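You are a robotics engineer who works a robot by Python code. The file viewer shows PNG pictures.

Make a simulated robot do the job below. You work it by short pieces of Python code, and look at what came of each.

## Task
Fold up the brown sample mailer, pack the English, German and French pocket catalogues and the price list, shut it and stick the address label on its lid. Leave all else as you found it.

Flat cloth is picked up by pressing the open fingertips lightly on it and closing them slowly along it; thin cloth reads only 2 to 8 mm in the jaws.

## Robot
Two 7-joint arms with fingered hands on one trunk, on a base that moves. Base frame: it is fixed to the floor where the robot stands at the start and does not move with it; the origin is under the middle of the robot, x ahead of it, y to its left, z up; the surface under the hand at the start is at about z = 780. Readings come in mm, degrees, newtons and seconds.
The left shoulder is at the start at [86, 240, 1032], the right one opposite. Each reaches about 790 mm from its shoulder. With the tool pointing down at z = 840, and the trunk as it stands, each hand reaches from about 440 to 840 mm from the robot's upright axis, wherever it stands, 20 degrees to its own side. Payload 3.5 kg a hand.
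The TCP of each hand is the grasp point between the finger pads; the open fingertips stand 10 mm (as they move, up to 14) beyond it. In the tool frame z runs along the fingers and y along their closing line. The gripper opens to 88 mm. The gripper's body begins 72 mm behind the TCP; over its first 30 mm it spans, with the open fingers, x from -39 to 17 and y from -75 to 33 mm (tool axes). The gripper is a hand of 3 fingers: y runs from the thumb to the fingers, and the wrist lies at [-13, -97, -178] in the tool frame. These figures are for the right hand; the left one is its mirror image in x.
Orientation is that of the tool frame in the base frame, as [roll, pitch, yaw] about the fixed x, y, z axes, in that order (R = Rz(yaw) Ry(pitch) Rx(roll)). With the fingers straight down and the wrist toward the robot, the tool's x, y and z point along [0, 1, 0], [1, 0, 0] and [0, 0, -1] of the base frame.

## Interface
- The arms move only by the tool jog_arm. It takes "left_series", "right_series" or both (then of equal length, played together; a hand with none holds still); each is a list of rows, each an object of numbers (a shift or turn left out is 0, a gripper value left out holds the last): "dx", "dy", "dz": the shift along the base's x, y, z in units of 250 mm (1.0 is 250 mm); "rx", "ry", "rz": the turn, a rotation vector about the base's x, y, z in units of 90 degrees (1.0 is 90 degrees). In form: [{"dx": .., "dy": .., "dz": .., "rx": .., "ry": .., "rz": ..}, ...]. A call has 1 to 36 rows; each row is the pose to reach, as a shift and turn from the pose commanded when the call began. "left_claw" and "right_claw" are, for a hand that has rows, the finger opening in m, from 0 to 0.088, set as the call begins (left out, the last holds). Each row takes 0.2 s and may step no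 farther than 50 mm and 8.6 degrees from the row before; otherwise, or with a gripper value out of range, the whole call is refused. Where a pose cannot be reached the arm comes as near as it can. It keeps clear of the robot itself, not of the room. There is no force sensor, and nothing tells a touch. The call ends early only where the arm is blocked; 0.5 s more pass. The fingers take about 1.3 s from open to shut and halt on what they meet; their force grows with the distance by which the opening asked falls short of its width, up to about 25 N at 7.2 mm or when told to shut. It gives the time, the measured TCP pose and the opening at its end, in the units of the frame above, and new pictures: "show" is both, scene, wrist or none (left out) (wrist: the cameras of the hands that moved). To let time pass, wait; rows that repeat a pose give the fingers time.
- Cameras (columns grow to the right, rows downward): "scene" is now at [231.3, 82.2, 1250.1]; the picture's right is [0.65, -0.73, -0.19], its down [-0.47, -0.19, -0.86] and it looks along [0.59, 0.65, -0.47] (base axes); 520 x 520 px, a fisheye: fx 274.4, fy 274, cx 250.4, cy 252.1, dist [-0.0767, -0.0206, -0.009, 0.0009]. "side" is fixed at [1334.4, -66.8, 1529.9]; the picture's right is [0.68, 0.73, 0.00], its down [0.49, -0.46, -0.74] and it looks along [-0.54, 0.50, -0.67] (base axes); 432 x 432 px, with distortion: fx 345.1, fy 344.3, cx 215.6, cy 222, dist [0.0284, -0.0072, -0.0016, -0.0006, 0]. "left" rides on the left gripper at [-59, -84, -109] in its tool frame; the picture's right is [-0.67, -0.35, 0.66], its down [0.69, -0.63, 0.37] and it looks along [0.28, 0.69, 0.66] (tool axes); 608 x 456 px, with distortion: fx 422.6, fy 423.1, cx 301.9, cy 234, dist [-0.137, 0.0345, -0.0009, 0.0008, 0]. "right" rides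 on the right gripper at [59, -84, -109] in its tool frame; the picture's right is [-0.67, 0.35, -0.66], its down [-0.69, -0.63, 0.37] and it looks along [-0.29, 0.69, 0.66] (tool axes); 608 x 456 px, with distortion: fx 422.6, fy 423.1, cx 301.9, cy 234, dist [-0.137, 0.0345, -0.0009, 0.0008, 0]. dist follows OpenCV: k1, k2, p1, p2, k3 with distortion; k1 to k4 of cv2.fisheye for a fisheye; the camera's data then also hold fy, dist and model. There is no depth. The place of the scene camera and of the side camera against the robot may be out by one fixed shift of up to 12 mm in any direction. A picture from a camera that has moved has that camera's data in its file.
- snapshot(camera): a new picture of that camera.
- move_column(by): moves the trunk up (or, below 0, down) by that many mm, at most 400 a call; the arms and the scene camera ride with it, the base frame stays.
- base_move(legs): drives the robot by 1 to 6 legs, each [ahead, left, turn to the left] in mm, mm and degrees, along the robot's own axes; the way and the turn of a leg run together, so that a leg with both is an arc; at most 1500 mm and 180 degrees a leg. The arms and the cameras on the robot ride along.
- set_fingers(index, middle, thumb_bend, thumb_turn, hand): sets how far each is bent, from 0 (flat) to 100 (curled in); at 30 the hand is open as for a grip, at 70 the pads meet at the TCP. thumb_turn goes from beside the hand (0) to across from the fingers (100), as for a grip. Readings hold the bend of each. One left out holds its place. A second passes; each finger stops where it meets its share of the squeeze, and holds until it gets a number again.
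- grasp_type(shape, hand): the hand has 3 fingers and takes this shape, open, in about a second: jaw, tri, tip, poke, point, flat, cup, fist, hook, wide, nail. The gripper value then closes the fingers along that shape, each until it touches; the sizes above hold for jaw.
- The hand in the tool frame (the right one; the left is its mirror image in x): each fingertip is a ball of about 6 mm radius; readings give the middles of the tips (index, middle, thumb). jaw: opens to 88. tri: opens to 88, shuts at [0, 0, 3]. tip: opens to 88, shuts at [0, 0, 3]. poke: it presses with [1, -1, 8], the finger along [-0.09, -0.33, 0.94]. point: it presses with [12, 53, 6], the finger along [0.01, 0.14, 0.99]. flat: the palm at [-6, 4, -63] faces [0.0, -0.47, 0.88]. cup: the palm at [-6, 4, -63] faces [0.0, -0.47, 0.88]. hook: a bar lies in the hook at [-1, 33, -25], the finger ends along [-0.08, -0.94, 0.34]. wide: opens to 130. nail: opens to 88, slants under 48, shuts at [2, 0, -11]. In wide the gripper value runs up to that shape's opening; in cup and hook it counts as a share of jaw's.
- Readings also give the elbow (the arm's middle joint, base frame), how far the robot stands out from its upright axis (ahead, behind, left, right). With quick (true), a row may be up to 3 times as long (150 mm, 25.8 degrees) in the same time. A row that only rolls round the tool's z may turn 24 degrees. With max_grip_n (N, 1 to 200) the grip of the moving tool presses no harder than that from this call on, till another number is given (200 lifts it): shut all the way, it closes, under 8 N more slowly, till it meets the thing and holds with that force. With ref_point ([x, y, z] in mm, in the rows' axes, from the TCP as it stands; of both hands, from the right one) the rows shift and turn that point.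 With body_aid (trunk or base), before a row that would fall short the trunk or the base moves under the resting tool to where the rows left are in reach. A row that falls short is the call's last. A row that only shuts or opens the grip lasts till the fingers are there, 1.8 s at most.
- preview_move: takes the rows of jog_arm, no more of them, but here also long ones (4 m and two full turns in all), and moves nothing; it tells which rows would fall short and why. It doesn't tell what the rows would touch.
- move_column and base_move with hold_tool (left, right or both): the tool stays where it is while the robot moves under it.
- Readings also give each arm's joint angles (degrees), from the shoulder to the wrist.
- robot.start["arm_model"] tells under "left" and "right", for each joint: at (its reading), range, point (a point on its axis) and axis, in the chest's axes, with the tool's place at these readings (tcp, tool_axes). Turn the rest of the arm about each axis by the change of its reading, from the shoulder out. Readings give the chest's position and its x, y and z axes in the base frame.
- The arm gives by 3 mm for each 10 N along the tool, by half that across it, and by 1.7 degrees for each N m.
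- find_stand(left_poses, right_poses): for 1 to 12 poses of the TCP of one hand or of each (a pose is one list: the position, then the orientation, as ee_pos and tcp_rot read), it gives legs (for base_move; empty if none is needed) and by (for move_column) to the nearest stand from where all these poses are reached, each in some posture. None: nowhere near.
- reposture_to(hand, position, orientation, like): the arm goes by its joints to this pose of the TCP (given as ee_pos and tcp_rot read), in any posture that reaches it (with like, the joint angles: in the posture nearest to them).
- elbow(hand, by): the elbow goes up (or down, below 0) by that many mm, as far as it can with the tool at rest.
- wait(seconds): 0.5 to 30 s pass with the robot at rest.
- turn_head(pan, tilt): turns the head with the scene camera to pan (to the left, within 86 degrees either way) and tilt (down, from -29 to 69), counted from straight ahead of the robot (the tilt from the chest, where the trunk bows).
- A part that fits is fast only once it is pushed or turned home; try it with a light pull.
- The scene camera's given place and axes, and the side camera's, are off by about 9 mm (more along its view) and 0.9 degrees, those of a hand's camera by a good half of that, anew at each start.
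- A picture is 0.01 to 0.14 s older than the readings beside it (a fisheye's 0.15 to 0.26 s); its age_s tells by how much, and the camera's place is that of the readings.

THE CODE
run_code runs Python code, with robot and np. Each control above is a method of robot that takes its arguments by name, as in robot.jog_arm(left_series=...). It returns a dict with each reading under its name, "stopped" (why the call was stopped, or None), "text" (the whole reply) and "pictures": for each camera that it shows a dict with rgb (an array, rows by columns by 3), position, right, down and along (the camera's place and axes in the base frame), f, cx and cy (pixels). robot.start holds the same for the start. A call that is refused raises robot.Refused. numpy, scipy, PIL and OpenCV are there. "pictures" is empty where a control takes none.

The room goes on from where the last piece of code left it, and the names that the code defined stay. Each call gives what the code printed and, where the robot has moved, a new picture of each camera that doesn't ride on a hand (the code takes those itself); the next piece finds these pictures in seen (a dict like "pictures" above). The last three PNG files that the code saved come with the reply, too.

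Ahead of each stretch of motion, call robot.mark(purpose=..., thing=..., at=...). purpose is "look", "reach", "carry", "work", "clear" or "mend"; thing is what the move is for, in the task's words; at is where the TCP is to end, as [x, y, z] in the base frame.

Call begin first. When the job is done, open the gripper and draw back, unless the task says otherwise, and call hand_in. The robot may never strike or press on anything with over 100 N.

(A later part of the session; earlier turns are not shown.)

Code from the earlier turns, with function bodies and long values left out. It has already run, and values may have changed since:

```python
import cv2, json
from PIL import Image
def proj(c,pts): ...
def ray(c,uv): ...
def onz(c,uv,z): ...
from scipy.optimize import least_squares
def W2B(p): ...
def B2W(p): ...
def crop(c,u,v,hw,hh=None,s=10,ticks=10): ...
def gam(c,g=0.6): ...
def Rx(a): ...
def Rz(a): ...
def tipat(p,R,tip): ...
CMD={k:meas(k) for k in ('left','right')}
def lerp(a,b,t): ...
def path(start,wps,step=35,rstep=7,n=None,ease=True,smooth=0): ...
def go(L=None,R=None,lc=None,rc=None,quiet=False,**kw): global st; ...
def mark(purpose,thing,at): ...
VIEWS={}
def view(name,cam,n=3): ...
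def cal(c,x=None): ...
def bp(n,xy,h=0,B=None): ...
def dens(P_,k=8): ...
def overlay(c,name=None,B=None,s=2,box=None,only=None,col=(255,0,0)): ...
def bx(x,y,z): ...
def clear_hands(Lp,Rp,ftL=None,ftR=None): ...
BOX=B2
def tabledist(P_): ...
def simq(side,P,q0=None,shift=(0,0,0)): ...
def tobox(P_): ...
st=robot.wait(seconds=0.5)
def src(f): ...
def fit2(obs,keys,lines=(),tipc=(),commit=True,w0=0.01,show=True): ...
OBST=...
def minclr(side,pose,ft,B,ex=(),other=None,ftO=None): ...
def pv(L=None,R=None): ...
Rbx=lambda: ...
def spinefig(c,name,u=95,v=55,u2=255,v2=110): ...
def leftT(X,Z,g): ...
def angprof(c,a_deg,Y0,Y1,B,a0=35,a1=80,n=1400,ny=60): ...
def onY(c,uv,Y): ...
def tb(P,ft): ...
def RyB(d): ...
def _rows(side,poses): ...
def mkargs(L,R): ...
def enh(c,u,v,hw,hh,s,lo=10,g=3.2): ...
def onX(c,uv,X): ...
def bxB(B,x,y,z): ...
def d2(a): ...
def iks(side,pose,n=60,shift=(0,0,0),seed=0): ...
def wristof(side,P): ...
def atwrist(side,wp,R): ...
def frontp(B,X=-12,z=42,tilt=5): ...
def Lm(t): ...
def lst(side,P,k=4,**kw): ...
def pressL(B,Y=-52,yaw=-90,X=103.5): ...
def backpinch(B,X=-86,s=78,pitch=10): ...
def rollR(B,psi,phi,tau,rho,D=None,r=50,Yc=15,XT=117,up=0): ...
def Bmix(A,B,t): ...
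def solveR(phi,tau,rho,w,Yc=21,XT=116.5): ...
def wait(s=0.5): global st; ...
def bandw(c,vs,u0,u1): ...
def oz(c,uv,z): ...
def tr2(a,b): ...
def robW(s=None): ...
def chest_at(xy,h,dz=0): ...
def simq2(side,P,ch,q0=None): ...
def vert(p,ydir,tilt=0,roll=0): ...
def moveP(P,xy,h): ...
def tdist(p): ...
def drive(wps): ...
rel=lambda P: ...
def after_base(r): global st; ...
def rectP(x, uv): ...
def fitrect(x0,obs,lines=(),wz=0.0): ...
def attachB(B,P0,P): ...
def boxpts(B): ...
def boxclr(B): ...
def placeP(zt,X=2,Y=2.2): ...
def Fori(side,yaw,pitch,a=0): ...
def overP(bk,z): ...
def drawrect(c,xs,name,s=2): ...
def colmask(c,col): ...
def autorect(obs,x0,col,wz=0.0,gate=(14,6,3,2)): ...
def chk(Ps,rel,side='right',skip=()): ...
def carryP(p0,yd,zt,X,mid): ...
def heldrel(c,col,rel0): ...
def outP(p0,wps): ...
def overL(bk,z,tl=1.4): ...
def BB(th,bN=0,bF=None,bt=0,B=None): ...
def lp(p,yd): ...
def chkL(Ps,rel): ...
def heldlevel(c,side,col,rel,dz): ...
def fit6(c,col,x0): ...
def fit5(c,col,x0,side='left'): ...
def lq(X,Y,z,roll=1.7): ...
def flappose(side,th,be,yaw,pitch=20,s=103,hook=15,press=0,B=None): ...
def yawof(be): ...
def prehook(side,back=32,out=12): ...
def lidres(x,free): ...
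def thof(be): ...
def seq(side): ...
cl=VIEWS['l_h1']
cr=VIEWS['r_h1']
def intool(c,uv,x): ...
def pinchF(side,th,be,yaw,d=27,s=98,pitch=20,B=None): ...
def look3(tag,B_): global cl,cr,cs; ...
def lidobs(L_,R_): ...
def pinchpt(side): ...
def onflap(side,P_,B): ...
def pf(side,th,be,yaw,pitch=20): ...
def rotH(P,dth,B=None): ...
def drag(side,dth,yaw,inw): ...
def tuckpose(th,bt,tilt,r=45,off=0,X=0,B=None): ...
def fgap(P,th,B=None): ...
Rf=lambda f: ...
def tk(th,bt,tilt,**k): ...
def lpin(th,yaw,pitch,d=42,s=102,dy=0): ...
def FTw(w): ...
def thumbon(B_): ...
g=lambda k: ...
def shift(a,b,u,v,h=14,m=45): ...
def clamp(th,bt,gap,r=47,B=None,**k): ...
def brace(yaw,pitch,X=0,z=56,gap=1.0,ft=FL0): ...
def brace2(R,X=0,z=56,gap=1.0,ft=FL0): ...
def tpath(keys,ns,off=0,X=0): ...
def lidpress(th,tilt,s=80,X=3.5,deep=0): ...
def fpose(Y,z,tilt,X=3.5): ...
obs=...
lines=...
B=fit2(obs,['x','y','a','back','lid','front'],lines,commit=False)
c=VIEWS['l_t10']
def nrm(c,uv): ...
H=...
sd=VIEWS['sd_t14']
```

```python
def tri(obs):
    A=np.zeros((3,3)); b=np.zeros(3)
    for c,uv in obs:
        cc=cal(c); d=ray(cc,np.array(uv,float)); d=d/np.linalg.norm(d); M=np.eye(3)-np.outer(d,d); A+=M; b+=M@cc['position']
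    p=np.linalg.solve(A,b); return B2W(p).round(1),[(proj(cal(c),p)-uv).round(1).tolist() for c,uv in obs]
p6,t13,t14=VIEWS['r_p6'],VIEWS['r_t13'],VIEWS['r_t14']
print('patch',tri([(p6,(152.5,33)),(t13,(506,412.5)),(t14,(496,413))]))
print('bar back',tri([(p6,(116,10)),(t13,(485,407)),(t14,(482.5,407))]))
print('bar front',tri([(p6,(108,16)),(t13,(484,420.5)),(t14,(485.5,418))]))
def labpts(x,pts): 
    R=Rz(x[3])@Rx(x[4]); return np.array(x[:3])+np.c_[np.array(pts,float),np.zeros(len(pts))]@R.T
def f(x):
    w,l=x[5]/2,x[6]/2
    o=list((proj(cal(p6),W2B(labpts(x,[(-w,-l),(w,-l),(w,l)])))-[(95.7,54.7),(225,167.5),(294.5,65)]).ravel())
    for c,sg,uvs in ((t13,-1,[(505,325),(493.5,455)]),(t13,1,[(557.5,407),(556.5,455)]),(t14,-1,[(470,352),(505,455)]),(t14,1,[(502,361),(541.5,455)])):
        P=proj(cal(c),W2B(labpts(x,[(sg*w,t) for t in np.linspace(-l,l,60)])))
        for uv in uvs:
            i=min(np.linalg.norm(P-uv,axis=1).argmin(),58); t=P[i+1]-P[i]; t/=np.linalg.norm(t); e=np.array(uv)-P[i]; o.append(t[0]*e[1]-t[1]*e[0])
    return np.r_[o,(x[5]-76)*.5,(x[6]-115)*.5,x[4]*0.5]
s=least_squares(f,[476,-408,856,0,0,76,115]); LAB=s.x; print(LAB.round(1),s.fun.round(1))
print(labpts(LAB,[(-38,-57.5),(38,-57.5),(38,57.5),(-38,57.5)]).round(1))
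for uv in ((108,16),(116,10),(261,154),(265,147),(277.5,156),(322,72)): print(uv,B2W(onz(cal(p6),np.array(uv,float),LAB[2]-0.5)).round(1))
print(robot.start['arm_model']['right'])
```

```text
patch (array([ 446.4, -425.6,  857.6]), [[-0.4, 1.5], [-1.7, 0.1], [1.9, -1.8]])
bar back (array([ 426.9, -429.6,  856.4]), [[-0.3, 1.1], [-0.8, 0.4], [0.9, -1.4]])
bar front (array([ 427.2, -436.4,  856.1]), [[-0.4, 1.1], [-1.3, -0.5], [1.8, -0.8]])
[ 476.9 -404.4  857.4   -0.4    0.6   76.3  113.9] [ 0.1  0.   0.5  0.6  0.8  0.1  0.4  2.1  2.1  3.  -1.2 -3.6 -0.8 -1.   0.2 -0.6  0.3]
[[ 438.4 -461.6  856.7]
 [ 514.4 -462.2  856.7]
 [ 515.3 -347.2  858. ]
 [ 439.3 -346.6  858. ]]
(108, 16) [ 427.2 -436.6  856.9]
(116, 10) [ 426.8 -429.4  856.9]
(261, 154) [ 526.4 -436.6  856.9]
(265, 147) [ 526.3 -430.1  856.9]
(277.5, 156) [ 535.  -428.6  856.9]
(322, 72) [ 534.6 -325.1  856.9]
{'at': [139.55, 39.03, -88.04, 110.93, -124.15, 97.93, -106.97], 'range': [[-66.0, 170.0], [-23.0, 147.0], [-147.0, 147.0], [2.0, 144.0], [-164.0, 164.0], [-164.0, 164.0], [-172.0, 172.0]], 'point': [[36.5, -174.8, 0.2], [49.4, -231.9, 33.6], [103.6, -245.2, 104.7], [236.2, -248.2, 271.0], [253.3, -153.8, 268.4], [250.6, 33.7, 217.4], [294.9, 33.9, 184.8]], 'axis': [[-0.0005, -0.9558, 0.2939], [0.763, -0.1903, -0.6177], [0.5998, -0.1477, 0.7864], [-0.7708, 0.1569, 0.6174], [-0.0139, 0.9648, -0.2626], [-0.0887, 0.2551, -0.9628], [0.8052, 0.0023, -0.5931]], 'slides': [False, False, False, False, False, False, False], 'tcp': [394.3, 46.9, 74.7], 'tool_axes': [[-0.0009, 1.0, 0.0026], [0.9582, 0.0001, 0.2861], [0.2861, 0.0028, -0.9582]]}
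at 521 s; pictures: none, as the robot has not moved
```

```python
OBST['disp']=((418,-430,780),(537,-324,856)); OBST['bar']=((426,-437,852),(527,-429,857)); OBST.pop('label',None)
PG=np.array([476.4,-450.5,856.9]); PINR=np.array([-1.0,0,2.8])
def labT(pitch,cx=19,cy=0,lift=0):
    """label frame (origin at its middle) when its far edge rests on the lid and its near end is raised by pitch"""
    R=Rz(BOX['a'])@Rx(-pitch); far=bx(cx,cy+57,69.9+lift); return far-R@[0,57,0],R
L0=(np.array(LAB[:3]),Rz(LAB[3])@Rx(LAB[4]))
def carry(P,L1,L0=L0): 
    D=L1[1]@L0[1].T; return (L1[0]+D@(P[0]-L0[0]),D@P[1])
FT30=FTw(30); FT0=FTw(0)
for yd in (90,105,120,135):
    for tl in (70,80,88):
        G=tipat(PG,vert([0,0,0],yd,tl)[1],PINR); pre=(G[0]-G[1][:,2]*35,G[1])
        mid=(bx(40,-110,110),lerp((np.zeros(3),CMD['right'][1]),(np.zeros(3),G[1]),0.3)[1])
        Pl=carry(G,labT(16))
        pa=path(CMD['right'],[mid,pre,G]); o=simq('right',pa); q1=o[-1][0]
        pb=path(G,[(G[0]+[0,-5,35],G[1]),(Pl[0]+[0,0,20],Pl[1]),Pl]); o2=simq('right',pb,q1)
        print(yd,tl,'grasp',q1.round(),round(max(np.max(e[1]) for e in o),1),minclr('right',G,FT30,BOX),'| place',o2[-1][0].round(),round(max(np.max(e[1]) for e in o2),1),minclr('right',Pl,FT0,BOX))
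```

```text
90 70 grasp [  63.   55. -108.  117.  -15. -128.  169.] 0.0 (-0.7, 'table:wrist') | place [  62.   24.  -85.  113.   15. -139.  146.] 0.0 (19.5, 'lid:t_tip')
90 80 grasp [  54.   52. -100.  108.  -28. -127.  169.] 0.0 (-35.5, 'table:wrist') | place [  57.   23.  -86.  108.   -4. -134.  142.] 0.0 (18.2, 'front:t3')
90 88 grasp [  47.   49.  -92.  101.  -40. -125.  169.] 0.0 (-48.0, 'table:wrist') | place [  53.   22.  -85.  103.  -19. -128.  139.] 0.0 (14.9, 'front:t2')
105 70 grasp [  63.   62. -109.  115.  -38. -106.  169.] 0.0 (-0.7, 'table:wrist') | place [  64.   35.  -90.  120.    0. -116.  142.] 0.0 (19.6, 'lid:t_tip')
105 80 grasp [  48.   59.  -93.  107.  -54. -102.  169.] 0.0 (-35.5, 'table:wrist') | place [  52.   32.  -83.  114.  -24. -106.  134.] 0.0 (18.2, 'front:t3')
105 88 grasp [ 29.  52. -67.  99. -79. -89. 169.] 0.0 (-48.0, 'table:wrist') | place [ 34.  26. -68. 108. -54. -84. 124.] 0.0 (14.7, 'front:t2')
120 70 grasp [ 26.  64. -58. 109. -90. -55. 169.] 0.6 (-0.7, 'table:wrist') | place [ 34.  36. -59. 121. -32. -61. 107.] 0.0 (19.7, 'lid:t_tip')
120 80 grasp [ 30.  64. -67. 106. -82. -72. 169.] 29.1 (-35.5, 'table:wrist') | place [ 29.  32. -58. 115. -55. -56. 118.] 22.7 (17.9, 'lid:t3')
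120 88 grasp [ 32.  61. -70. 103. -80. -81. 169.] 45.0 (-48.0, 'table:wrist') | place [ 34.  34. -66. 110. -63. -68. 135.] 34.3 (9.4, 'table:wrist')
135 70 grasp [ 34.  74. -68. 112. -85. -55. 169.] 58.0 (-0.7, 'table:wrist') | place [ 38.  45. -61. 118. -45. -42. 123.] 50.2 (19.6, 'lid:t_tip')
135 80 grasp [ 20.  67. -51. 108. -96. -54. 169.] 85.5 (-35.5, 'table:wrist') | place [ 33.  41. -60. 113. -69. -44. 140.] 78.7 (16.6, 'front:t2')
135 88 grasp [ 29.  70. -66. 106. -85. -72. 169.] 111.6 (-48.0, 'table:wrist') | place [ 33.  38. -62. 107. -81. -53. 154.] 102.1 (0.2, 'table:wrist')
at 521 s; pictures: none, as the robot has not moved
```

```python
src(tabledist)
for uv in ((0,218),(100,292),(200,360),(260,402)): print(uv,B2W(onz(cal(p6),np.array(uv,float),780.3)).round(1))
cs=view('sc_t15','scene'); Image.fromarray(crop(gam(cs,0.8),380,290,130,110,4,20)).save('h.png')
for uv in ((100,297),(200,309),(330,313),(380,312),(420,310),(445,308)): print(uv,B2W(onz(cal(cs),np.array(uv,float),780.3)).round(1))
print({k:st[k] for k in st if 'stand' in k or 'out' in k or 'chest' in k})
```

```text
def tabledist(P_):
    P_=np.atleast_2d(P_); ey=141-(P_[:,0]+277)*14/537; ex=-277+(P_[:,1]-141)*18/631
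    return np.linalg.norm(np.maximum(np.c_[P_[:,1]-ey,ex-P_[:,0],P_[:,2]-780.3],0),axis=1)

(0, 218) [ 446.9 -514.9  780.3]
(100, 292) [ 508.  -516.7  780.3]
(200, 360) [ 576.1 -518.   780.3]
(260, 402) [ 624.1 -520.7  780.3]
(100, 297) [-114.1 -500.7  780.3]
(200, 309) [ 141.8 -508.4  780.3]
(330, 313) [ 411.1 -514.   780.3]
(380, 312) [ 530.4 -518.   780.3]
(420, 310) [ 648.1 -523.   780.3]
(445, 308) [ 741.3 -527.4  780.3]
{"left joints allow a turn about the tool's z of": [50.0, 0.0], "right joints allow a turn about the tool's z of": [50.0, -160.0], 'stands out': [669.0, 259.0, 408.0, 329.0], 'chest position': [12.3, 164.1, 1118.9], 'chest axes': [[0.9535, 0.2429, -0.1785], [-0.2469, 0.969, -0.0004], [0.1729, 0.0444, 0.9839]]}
at 521 s; pictures: h.png
```

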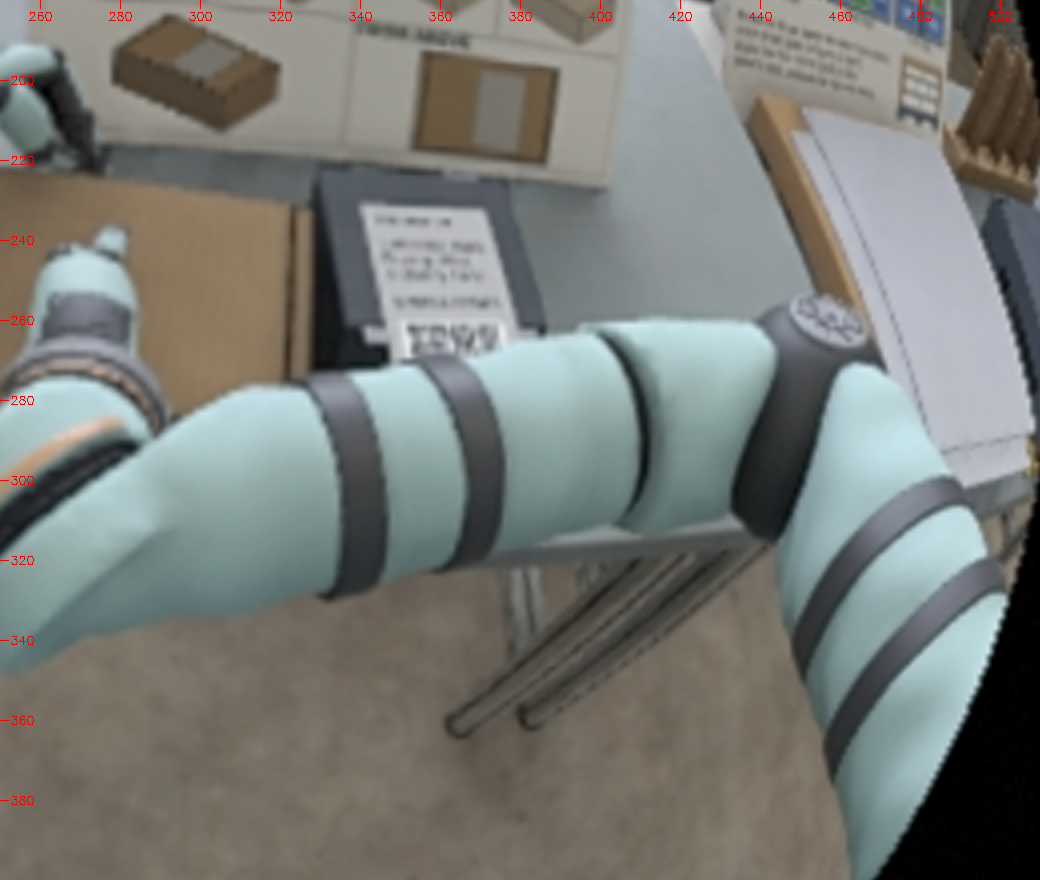

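```python
def tabledist(P_):
    P_=np.atleast_2d(P_); ey=141-(P_[:,0]+277)*14/537; ex=-277+(P_[:,1]-141)*18/631; en=-509-(P_[:,0]-142)*0.026
    return np.linalg.norm(np.maximum(np.c_[P_[:,1]-ey,ex-P_[:,0],P_[:,2]-780.3,en-P_[:,1]],0),axis=1)
for yd in (70,80,90,100):
    for tl in (72,78):
        G=tipat(PG,vert([0,0,0],yd,tl)[1],PINR); pre=(G[0]-G[1][:,2]*35,G[1])
        mid=(bx(40,-110,110),lerp((np.zeros(3),CMD['right'][1]),(np.zeros(3),G[1]),0.3)[1])
        Pl=carry(G,labT(10))
        pa=path(CMD['right'],[mid,pre,G]); o=simq('right',pa); q1=o[-1][0]
        pb=path(G,[(G[0]+[0,-5,35],G[1]),(Pl[0]+[0,0,20],Pl[1]),Pl]); o2=simq('right',pb,q1)
        print(yd,tl,'grasp',q1.round(),round(max(np.max(e[1]) for e in o),1),minclr('right',G,FT30,BOX),B2W(o[-1][2]).round() if False else np.round(o[-1][2]),'| place',o2[-1][0].round(),round(max(np.max(e[1]) for e in o2),1),minclr('right',Pl,FT0,BOX))
        print('    ',pv(R=pa))
```

```text
70 72 grasp [  53.   44.  -93.  111.    3. -150.  169.] 0.0 (14.9, 'bar:i_tip') [ 673. -670.  950.] | place [  54.    9.  -79.   94.   13. -160.  153.] 0.0 (8.2, 'lid:t3')
     every row is in reach
70 78 grasp [  51.   42.  -92.  106.   -5. -150.  169.] 0.0 (16.0, 'bar:i_tip') [ 669. -677.  938.] | place [  53.    9.  -81.   90.    7. -158.  153.] 0.0 (6.0, 'lid:t3')
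     every row is in reach
80 72 grasp [  58.   49. -101.  114.   -6. -140.  169.] 0.0 (15.1, 'bar:i_tip') [ 692. -665.  979.] | place [  57.   16.  -84.  102.   10. -150.  151.] 0.0 (8.2, 'front:t3')
     every row is in reach
80 78 grasp [  54.   48.  -98.  109.  -14. -140.  169.] 0.0 (16.3, 'bar:i_tip') [ 689. -674.  962.] | place [  55.   15.  -86.   98.    2. -148.  150.] 0.0 (6.3, 'lid:t3')
     every row is in reach
90 72 grasp [  61.   54. -106.  115.  -18. -128.  169.] 0.0 (15.0, 'bar:m_tip') [ 709. -665. 1003.] | place [  60.   23.  -89.  108.    4. -138.  148.] 0.0 (8.1, 'front:t3')
     every row is in reach
90 78 grasp [  56.   53. -102.  110.  -25. -128.  169.] 0.0 (16.3, 'bar:m_tip') [ 708. -677.  982.] | place [  57.   22.  -89.  104.   -6. -136.  147.] 0.0 (6.2, 'front:t3')
     every row is in reach
100 72 grasp [  62.   59. -108.  114.  -32. -114.  169.] 0.0 (14.6, 'bar:m_tip') [ 727. -675. 1021.] | place [  61.   29.  -92.  113.   -6. -124.  145.] 0.0 (8.1, 'front:t3')
     every row is in reach
100 78 grasp [  55.   58. -101.  109.  -41. -113.  169.] 0.0 (15.8, 'bar:m_tip') [ 727. -692.  994.] | place [  56.   28.  -90.  109.  -18. -120.  142.] 0.0 (6.2, 'front:t3')
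     every row is in reach
at 521 s; pictures: scene, side
```

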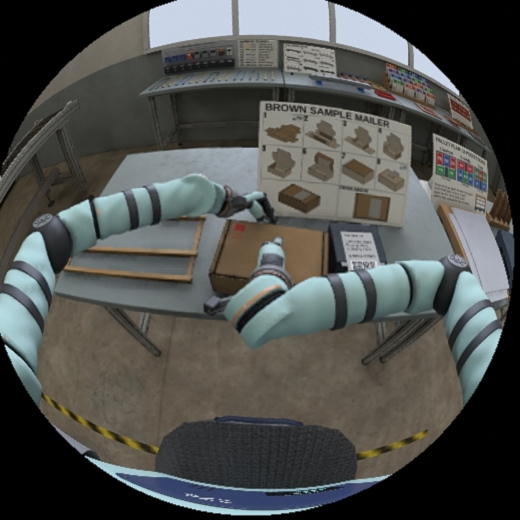

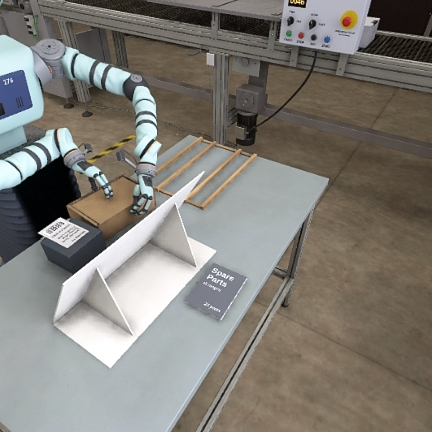

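```python
G=tipat(PG,vert([0,0,0],90,77)[1],PINR); PRE=(G[0]-np.array([0,30,0]),G[1])
HL=(bx(-68,0,122),vert([0,0,0],45+BOX['a'],0)[1])
Ra=Rz(BOX['a'])
def rot_to(P,Q,t): return lerp((np.zeros(3),P[1]),(np.zeros(3),Q[1]),t)[1]
R0=CMD['right']; L0_=CMD['left']
Rp=[(R0[0]+Ra@[0,-4,4],R0[1]),(R0[0]+Ra@[2,-14,13],rot_to(R0,G,0.04)),(R0[0]+Ra@[10,-30,24],rot_to(R0,G,0.13))]
Lp=[(L0_[0]+Ra@[0,4,2],L0_[1]),(L0_[0]+Ra@[-1,9,14],rot_to(L0_,HL,0.04)),(L0_[0]+Ra@[-5,9,36],rot_to(L0_,HL,0.15))]
Rp2=path(Rp[-1],[(np.array([395,-505,878.]),rot_to(R0,G,0.65)),(PRE[0]+[-8,-8,2],G[1]),PRE+(15,)],step=35,rstep=7.5,smooth=0.8)
Lp2=path(Lp[-1],[(bx(-30,70,112),rot_to(L0_,HL,0.5)),HL],n=len(Rp2),smooth=0.8)
oR=simq('right',Rp+Rp2); oL=simq('left',Lp+Lp2)
FL14=FTw(14)*[-1,1,1]
for i,(a,b) in enumerate(zip(Lp+Lp2,Rp+Rp2)):
    fr=st['right_fingertips'] if i<4 else FTw(34); fl=st['left_fingertips'] if i<3 else FL14
    print(tobox(a[0]).round(),minclr('left',a,fl,BOX),oL[i][0].round(),'|',b[0].round(),minclr('right',b,fr,BOX),oR[i][0].round(),clear_hands([a],[b],fl,fr))
print(pv(L=Lp+Lp2,R=Rp+Rp2))
mark('clear','brown sample mailer',Rp[-1][0])
r=go(L=Lp,R=Rp); print(r['stopped'])
look3('t16',BOX)
```

```text
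[-8. 90. 55.] (3.9, 'back:t3') [ 78.  39. -78.  70. 111. -28.  34.] | [ 284. -448.  851.] (2.7, 'front:t_tip') [  75.   25.  -80.  112.   58. -132.  150.] [55.]
[-9. 95. 67.] (11.2, 'back:i_tip') [ 79.  39. -77.  69. 112. -30.  33.] | [ 284. -458.  860.] (12.0, 'front:t_tip') [  74.   25.  -79.  115.   59. -138.  153.] [68.]
[-13.  95.  89.] (21.1, 'lid:i_tip') [ 83.  41. -78.  71. 112. -34.  33.] | [ 290. -475.  871.] (26.0, 'front:t_tip') [  71.   25.  -80.  120.   57. -147.  158.] [89.]
[-15.  92.  92.] (13.9, 'lid:t_tip') [ 84.  41. -78.  73. 111. -35.  33.] | [ 302. -478.  872.] (26.4, 'front:t_tip') [  70.   27.  -83.  123.   54. -148.  160.] [97.]
[-21.  84.  99.] (20.1, 'lid:t_tip') [ 85.  43. -79.  76. 109. -36.  32.] | [ 327. -485.  874.] (12.9, 'front:t_tip') [  69.   31.  -88.  127.   46. -150.  163.] [121.]
[-26.  76. 106.] (26.9, 'lid:t_tip') [ 87.  45. -80.  79. 107. -38.  32.] | [ 351. -492.  875.] (14.0, 'front:t_tip') [  68.   35.  -95.  130.   37. -152.  167.] [142.]
[-32.  65. 111.] (31.1, 'lid:m_tip') [ 89.  47. -82.  83. 105. -40.  32.] | [ 376. -499.  877.] (14.8, 'front:t_tip') [  67.   39. -100.  131.   27. -153.  169.] [164.]
[-40.  52. 115.] (34.1, 'lid:m_tip') [ 90.  49. -83.  87. 102. -41.  32.] | [ 400. -502.  875.] (16.6, 'outF:t_tip') [  65.   43. -105.  130.   14. -150.  169.] [182.]
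[-48.  37. 117.] (37.1, 'lid:m_tip') [ 91.  52. -84.  92.  99. -42.  33.] | [ 425. -499.  870.] (32.3, 'outF:t_tip') [  63.   47. -108.  126.    0. -145.  169.] [196.]
[-56.  22. 119.] (40.1, 'lid:m_tip') [ 92.  54. -85.  97.  96. -44.  34.] | [ 450. -494.  864.] (49.2, 'bar:m_tip') [  59.   51. -108.  121.  -14. -140.  169.] [213.]
[-64.   7. 121.] (43.0, 'lid:m_tip') [ 94.  56. -86. 102.  92. -45.  34.] | [ 470. -488.  859.] (42.9, 'bar:m_tip') [  55.   53. -105.  116.  -24. -134.  169.] [230.]
[-68.   0. 122.] (44.4, 'lid:m_tip') [ 94.  57. -87. 104.  91. -46.  35.] | [ 475. -483.  858.] (38.2, 'bar:m_tip') [  54.   54. -104.  115.  -25. -132.  169.] [235.]
every row is in reach
  >> left joints allow a turn about the tool's z of: [50.0, -100.0]
  >> right joints allow a turn about the tool's z of: [50.0, -160.0]
left tcp [ 293.2 -307.1  872. ] off [1.7 0.  0.8] ang 0.4 w 0.1 q [ 83.  41. -78.  72. 110. -33.  34.] elbow [ -49. -546. 1078.]
    tips [[296.3, -311.9, 873.4], [286.8, -302.3, 864.0], [292.5, -303.5, 871.6]] tool [[-4.9, -3.0, 1.5], [11.0, 1.2, 2.2], [2.1, 2.9, -0.9]] [72.0, 72.0, 76.0, 100.0]
right tcp [ 289.  -476.6  872.2] off [-1.  -1.9  0.7] ang 0.1 w 66.2 q [  68.   24.  -78.  121.   56. -149.  156.] elbow [ 561. -597.  973.]
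    tips [[289.4, -441.1, 885.9], [303.2, -442.9, 887.5], [283.8, -508.0, 851.6]] tool [[5.0, 37.5, 4.4], [-8.9, 38.5, 3.0], [0.2, -37.7, 3.3]] [41.0, 41.0, 39.0, 99.0]
None
at 522 s; pictures: scene, side, Sa.png, Sb.png, h.png
```

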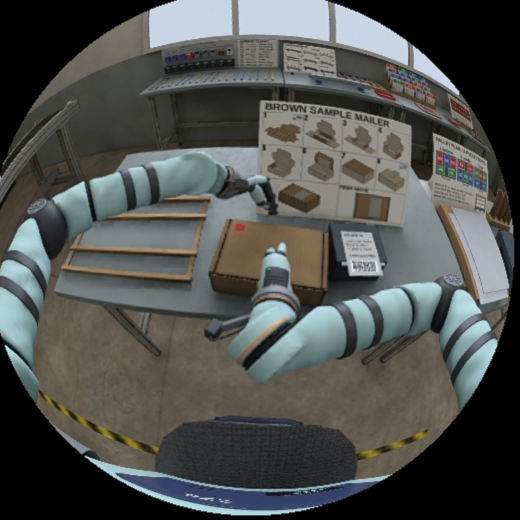

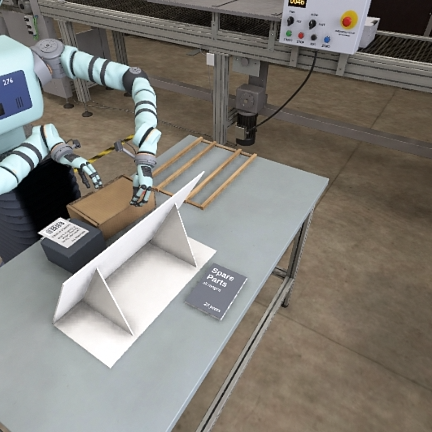

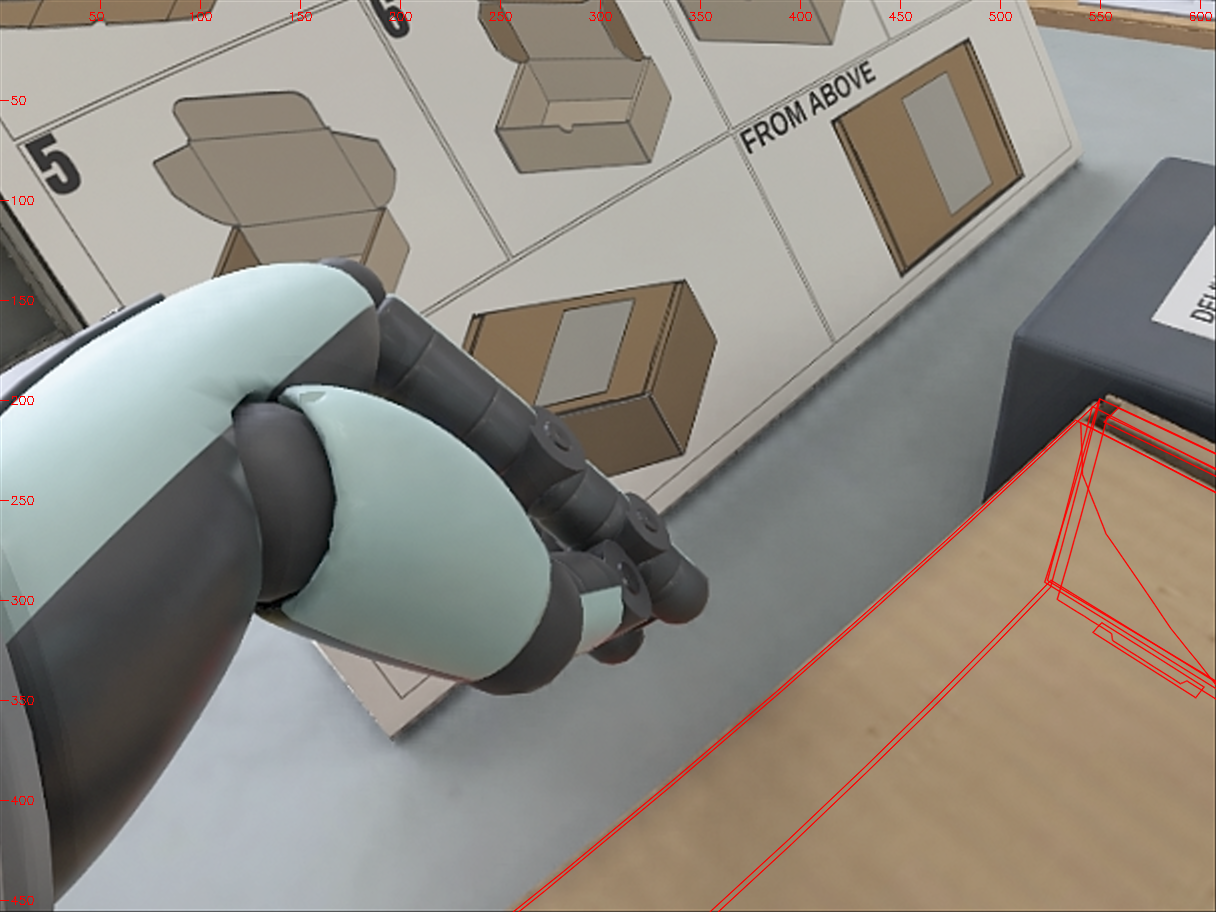

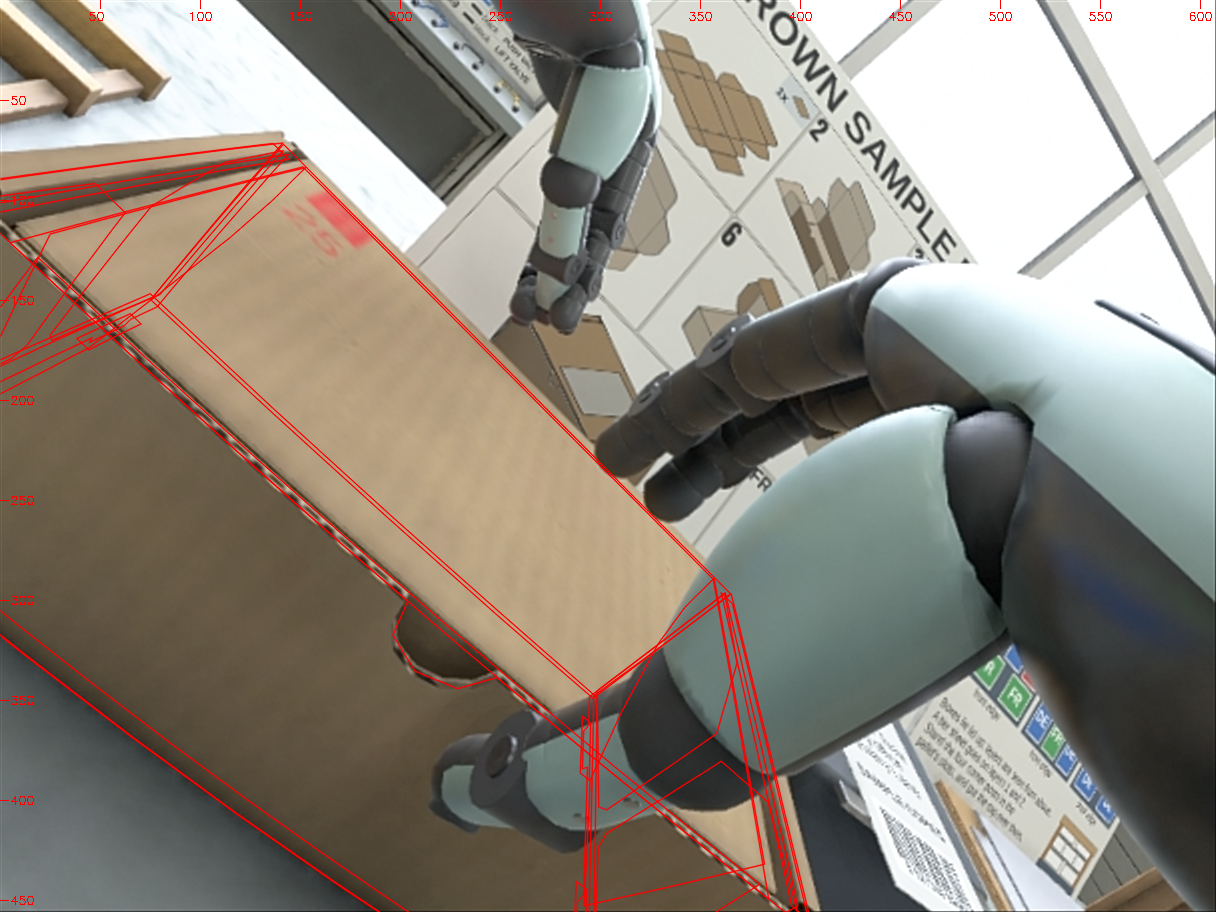

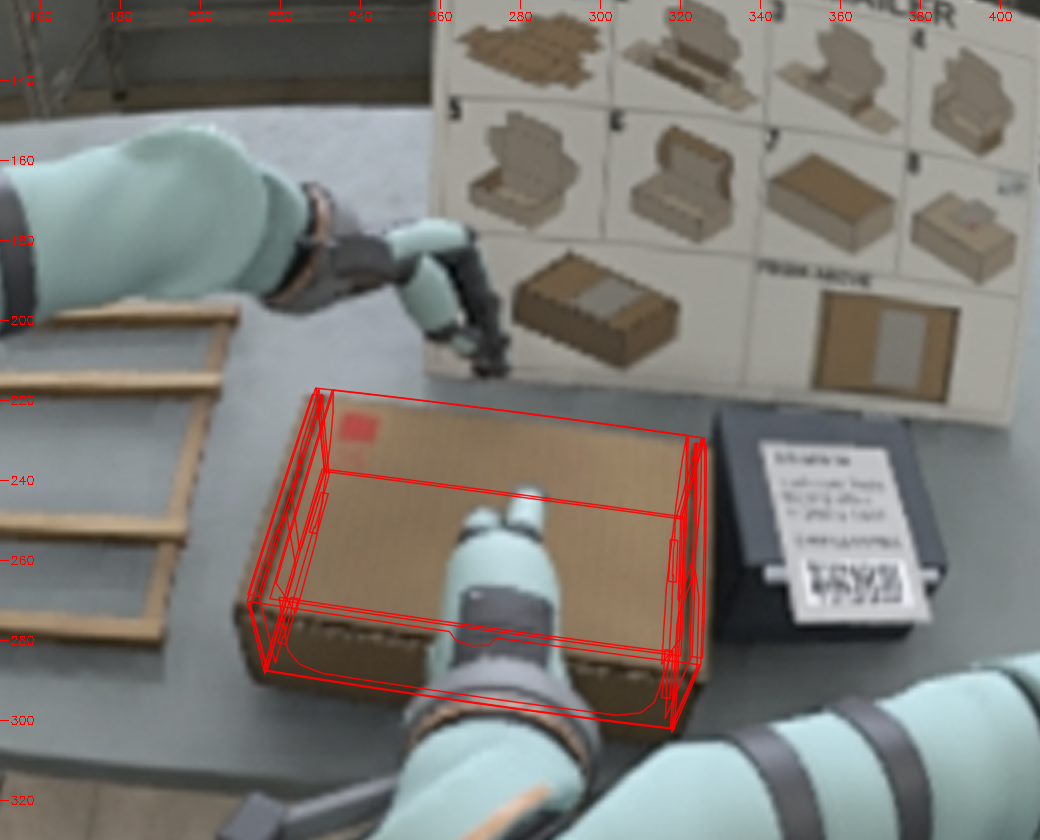

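```python
mark('reach','address label',G[0])
r=go(L=Lp2,R=Rp2,lc=14,rc=34); print(r['stopped'])
look3('b0',BOX)
def drawlab(c,L,img,s=2,col=(0,255,0),org=(0,0)):
    P_=L[0]+np.c_[dens([(-38,-57),(38,-57),(38,57),(-38,57)]),np.zeros(len(dens([(-38,-57),(38,-57),(38,57),(-38,57)])))]@L[1].T
    uv=(proj(cal(c),W2B(P_))-org)*s
    for a,b in zip(uv,np.roll(uv,-1,0)):
        if max(np.abs(a).max(),np.abs(b).max())<5000: cv2.line(img,tuple((a*4).astype(int)),tuple((b*4).astype(int)),col,1,cv2.LINE_AA,2)
    return img
Image.fromarray(drawlab(cr,L0,crop(gam(cr,0.8),304,228,304,228,2,50))).save('Sb.png')
Image.fromarray(drawlab(cl,L0,overlay(gam(cl,0.8),None,BOX,only=['lid','front','spN','spF']))).save('Sa.png')
```

```text
>> left joints allow a turn about the tool's z of: [110.0, -140.0]
  >> right joints allow a turn about the tool's z of: [110.0, -280.0]
left tcp [ 223.8 -395.   904.9] off [ 1.2 -1.7  0.5] ang 0.5 w 15.1 q [ 95.  58. -88. 105.  90. -45.  35.] elbow [-111. -572. 1159.]
    tips [[236.8, -391.4, 901.5], [229.3, -380.3, 901.6], [213.4, -402.5, 902.7]] tool [[-4.8, 12.6, 3.5], [8.6, 13.1, 3.3], [0.1, -12.8, 2.1]] [64.0, 64.0, 63.0, 100.0]
right tcp [ 474.9 -485.1  856.4] off [-0.5 -1.8 -1.1] ang 0.3 w 35.0 q [  45.   55.  -93.  116.  -38. -120.  159.] elbow [ 727. -716.  962.]
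    tips [[470.1, -476.2, 877.6], [483.7, -477.2, 876.1], [475.6, -488.5, 832.9]] tool [[4.9, 22.6, 3.8], [-8.7, 21.0, 3.1], [-0.7, -23.7, 2.0]] [55.0, 55.0, 53.0, 100.0]
None
at 524 s; pictures: scene, side, h.png, Sb.png, Sa.png
```

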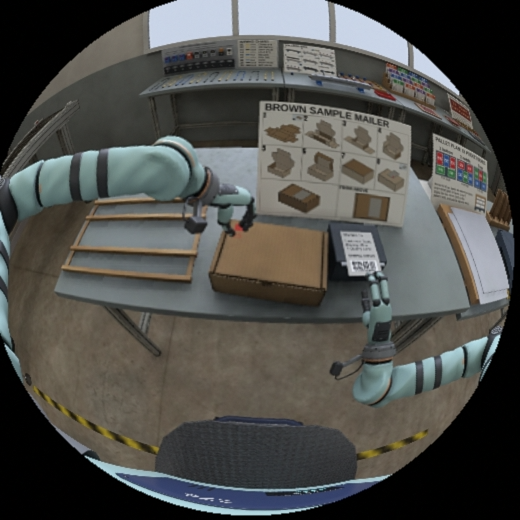

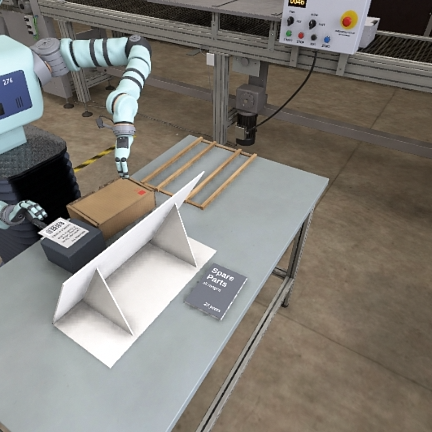

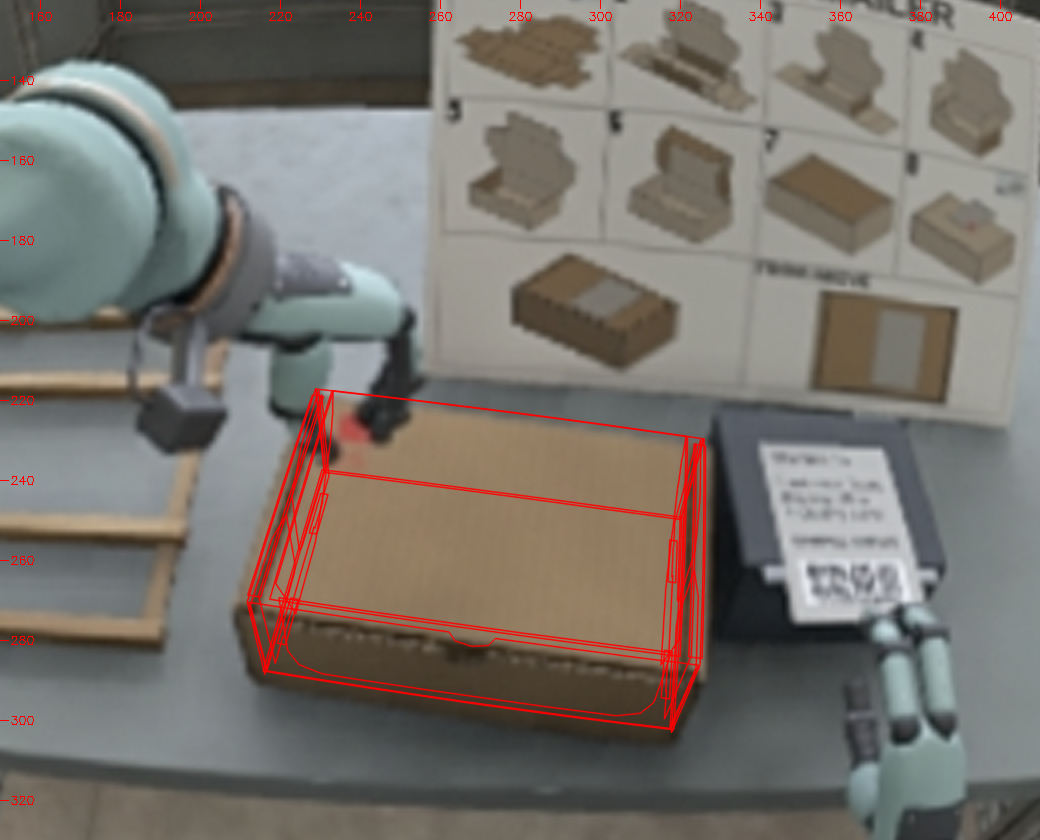

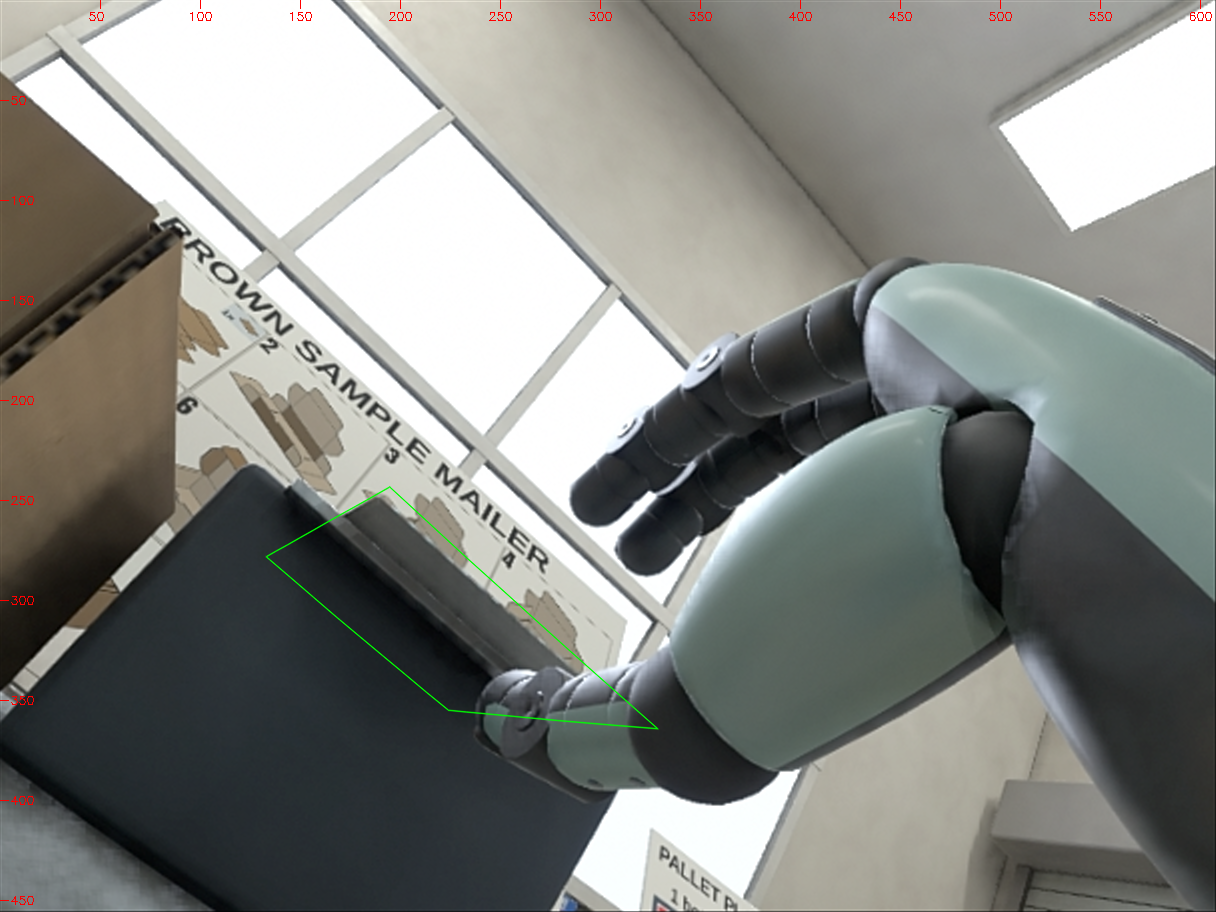

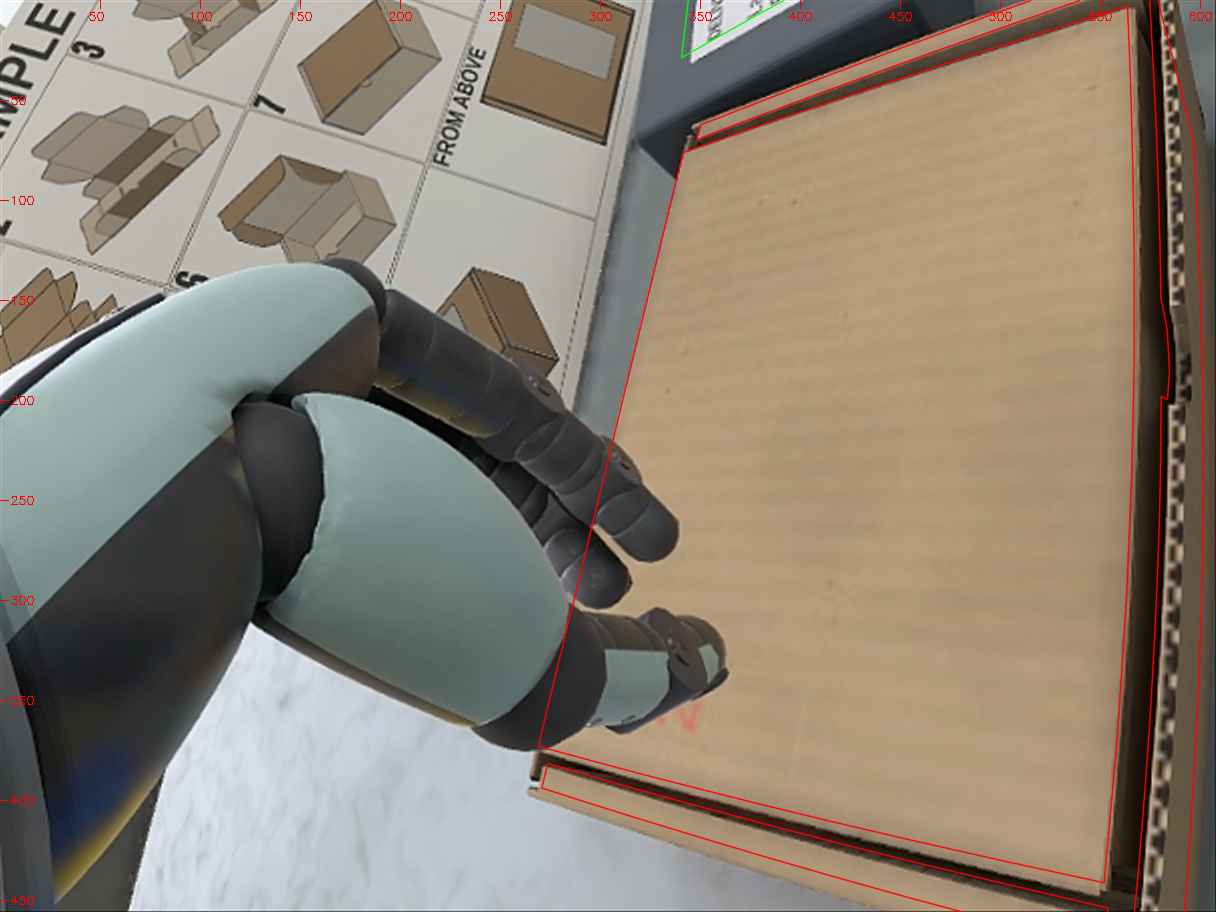

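```python
Image.fromarray(crop(gam(cr,0.6),220,290,90,65,6,10)).save('Sb.png')
```

```text
at 524 s; pictures: Sb.png
```

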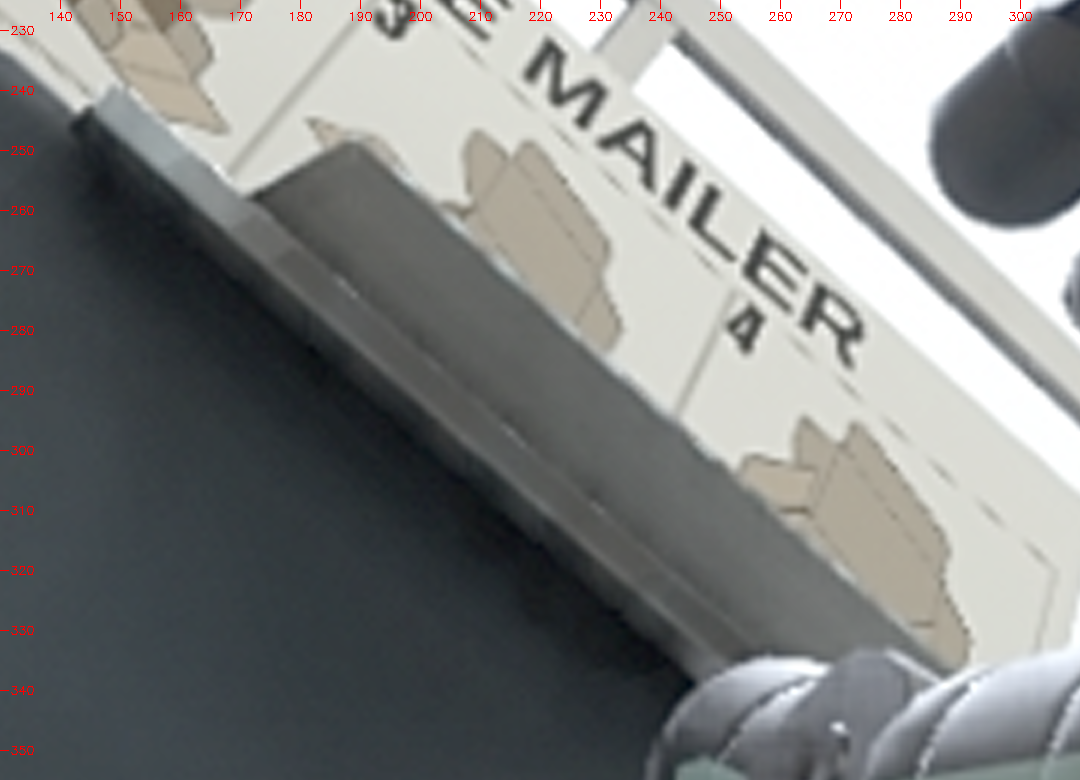

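```python
print('corner',tri([(p6,(95.7,54.7)),(cr,(189,248.3))]))
print('bar',tri([(p6,(108,16)),(cr,(149.5,238.5))]),tri([(p6,(108,16)),(cr,(149.5,238.5)),(t13,(484,420.5)),(t14,(485.5,418))]))
cc=cal(cr)
for uv in ((189,248.3),(243,296),(290,338)):
    d=ray(cc,np.array(uv,float)); o=B2W(cc['position']); dW=B2W(cc['position']+d)-o
    print(uv,[(o+dW*(Y-o[1])/dW[1]).round(1).tolist() for Y in (-459,-462,-465)])
Image.fromarray(np.vstack([np.hstack([crop(gam(cl,0.8),345,70,25,20,10,10),crop(gam(cl,0.8),572,20,25,20,10,10)]),np.hstack([crop(gam(cl,0.8),275,383,25,20,10,10),crop(gam(cl,0.8),560,436,25,20,10,10)])])).save('Sa.png')
```

```text
corner (array([ 437.9, -459.1,  854.6]), [[0.5, 0.7], [-0.5, -0.9]])
bar (array([ 426.4, -434.5,  855.1]), [[-0.0, -0.1], [0.0, 0.1]]) (array([ 427. , -436.1,  855.6]), [[-0.7, 1.2], [2.9, -0.7], [-2.3, -1.2], [0.6, -1.0]])
(189, 248.3) [[438.3, -459.0, 854.6], [437.9, -462.0, 853.5], [437.5, -465.0, 852.3]]
(243, 296) [[466.5, -459.0, 855.0], [465.5, -462.0, 853.9], [464.6, -465.0, 852.8]]
(290, 338) [[493.6, -459.0, 855.1], [492.1, -462.0, 853.9], [490.6, -465.0, 852.8]]
at 524 s; pictures: Sa.png
```

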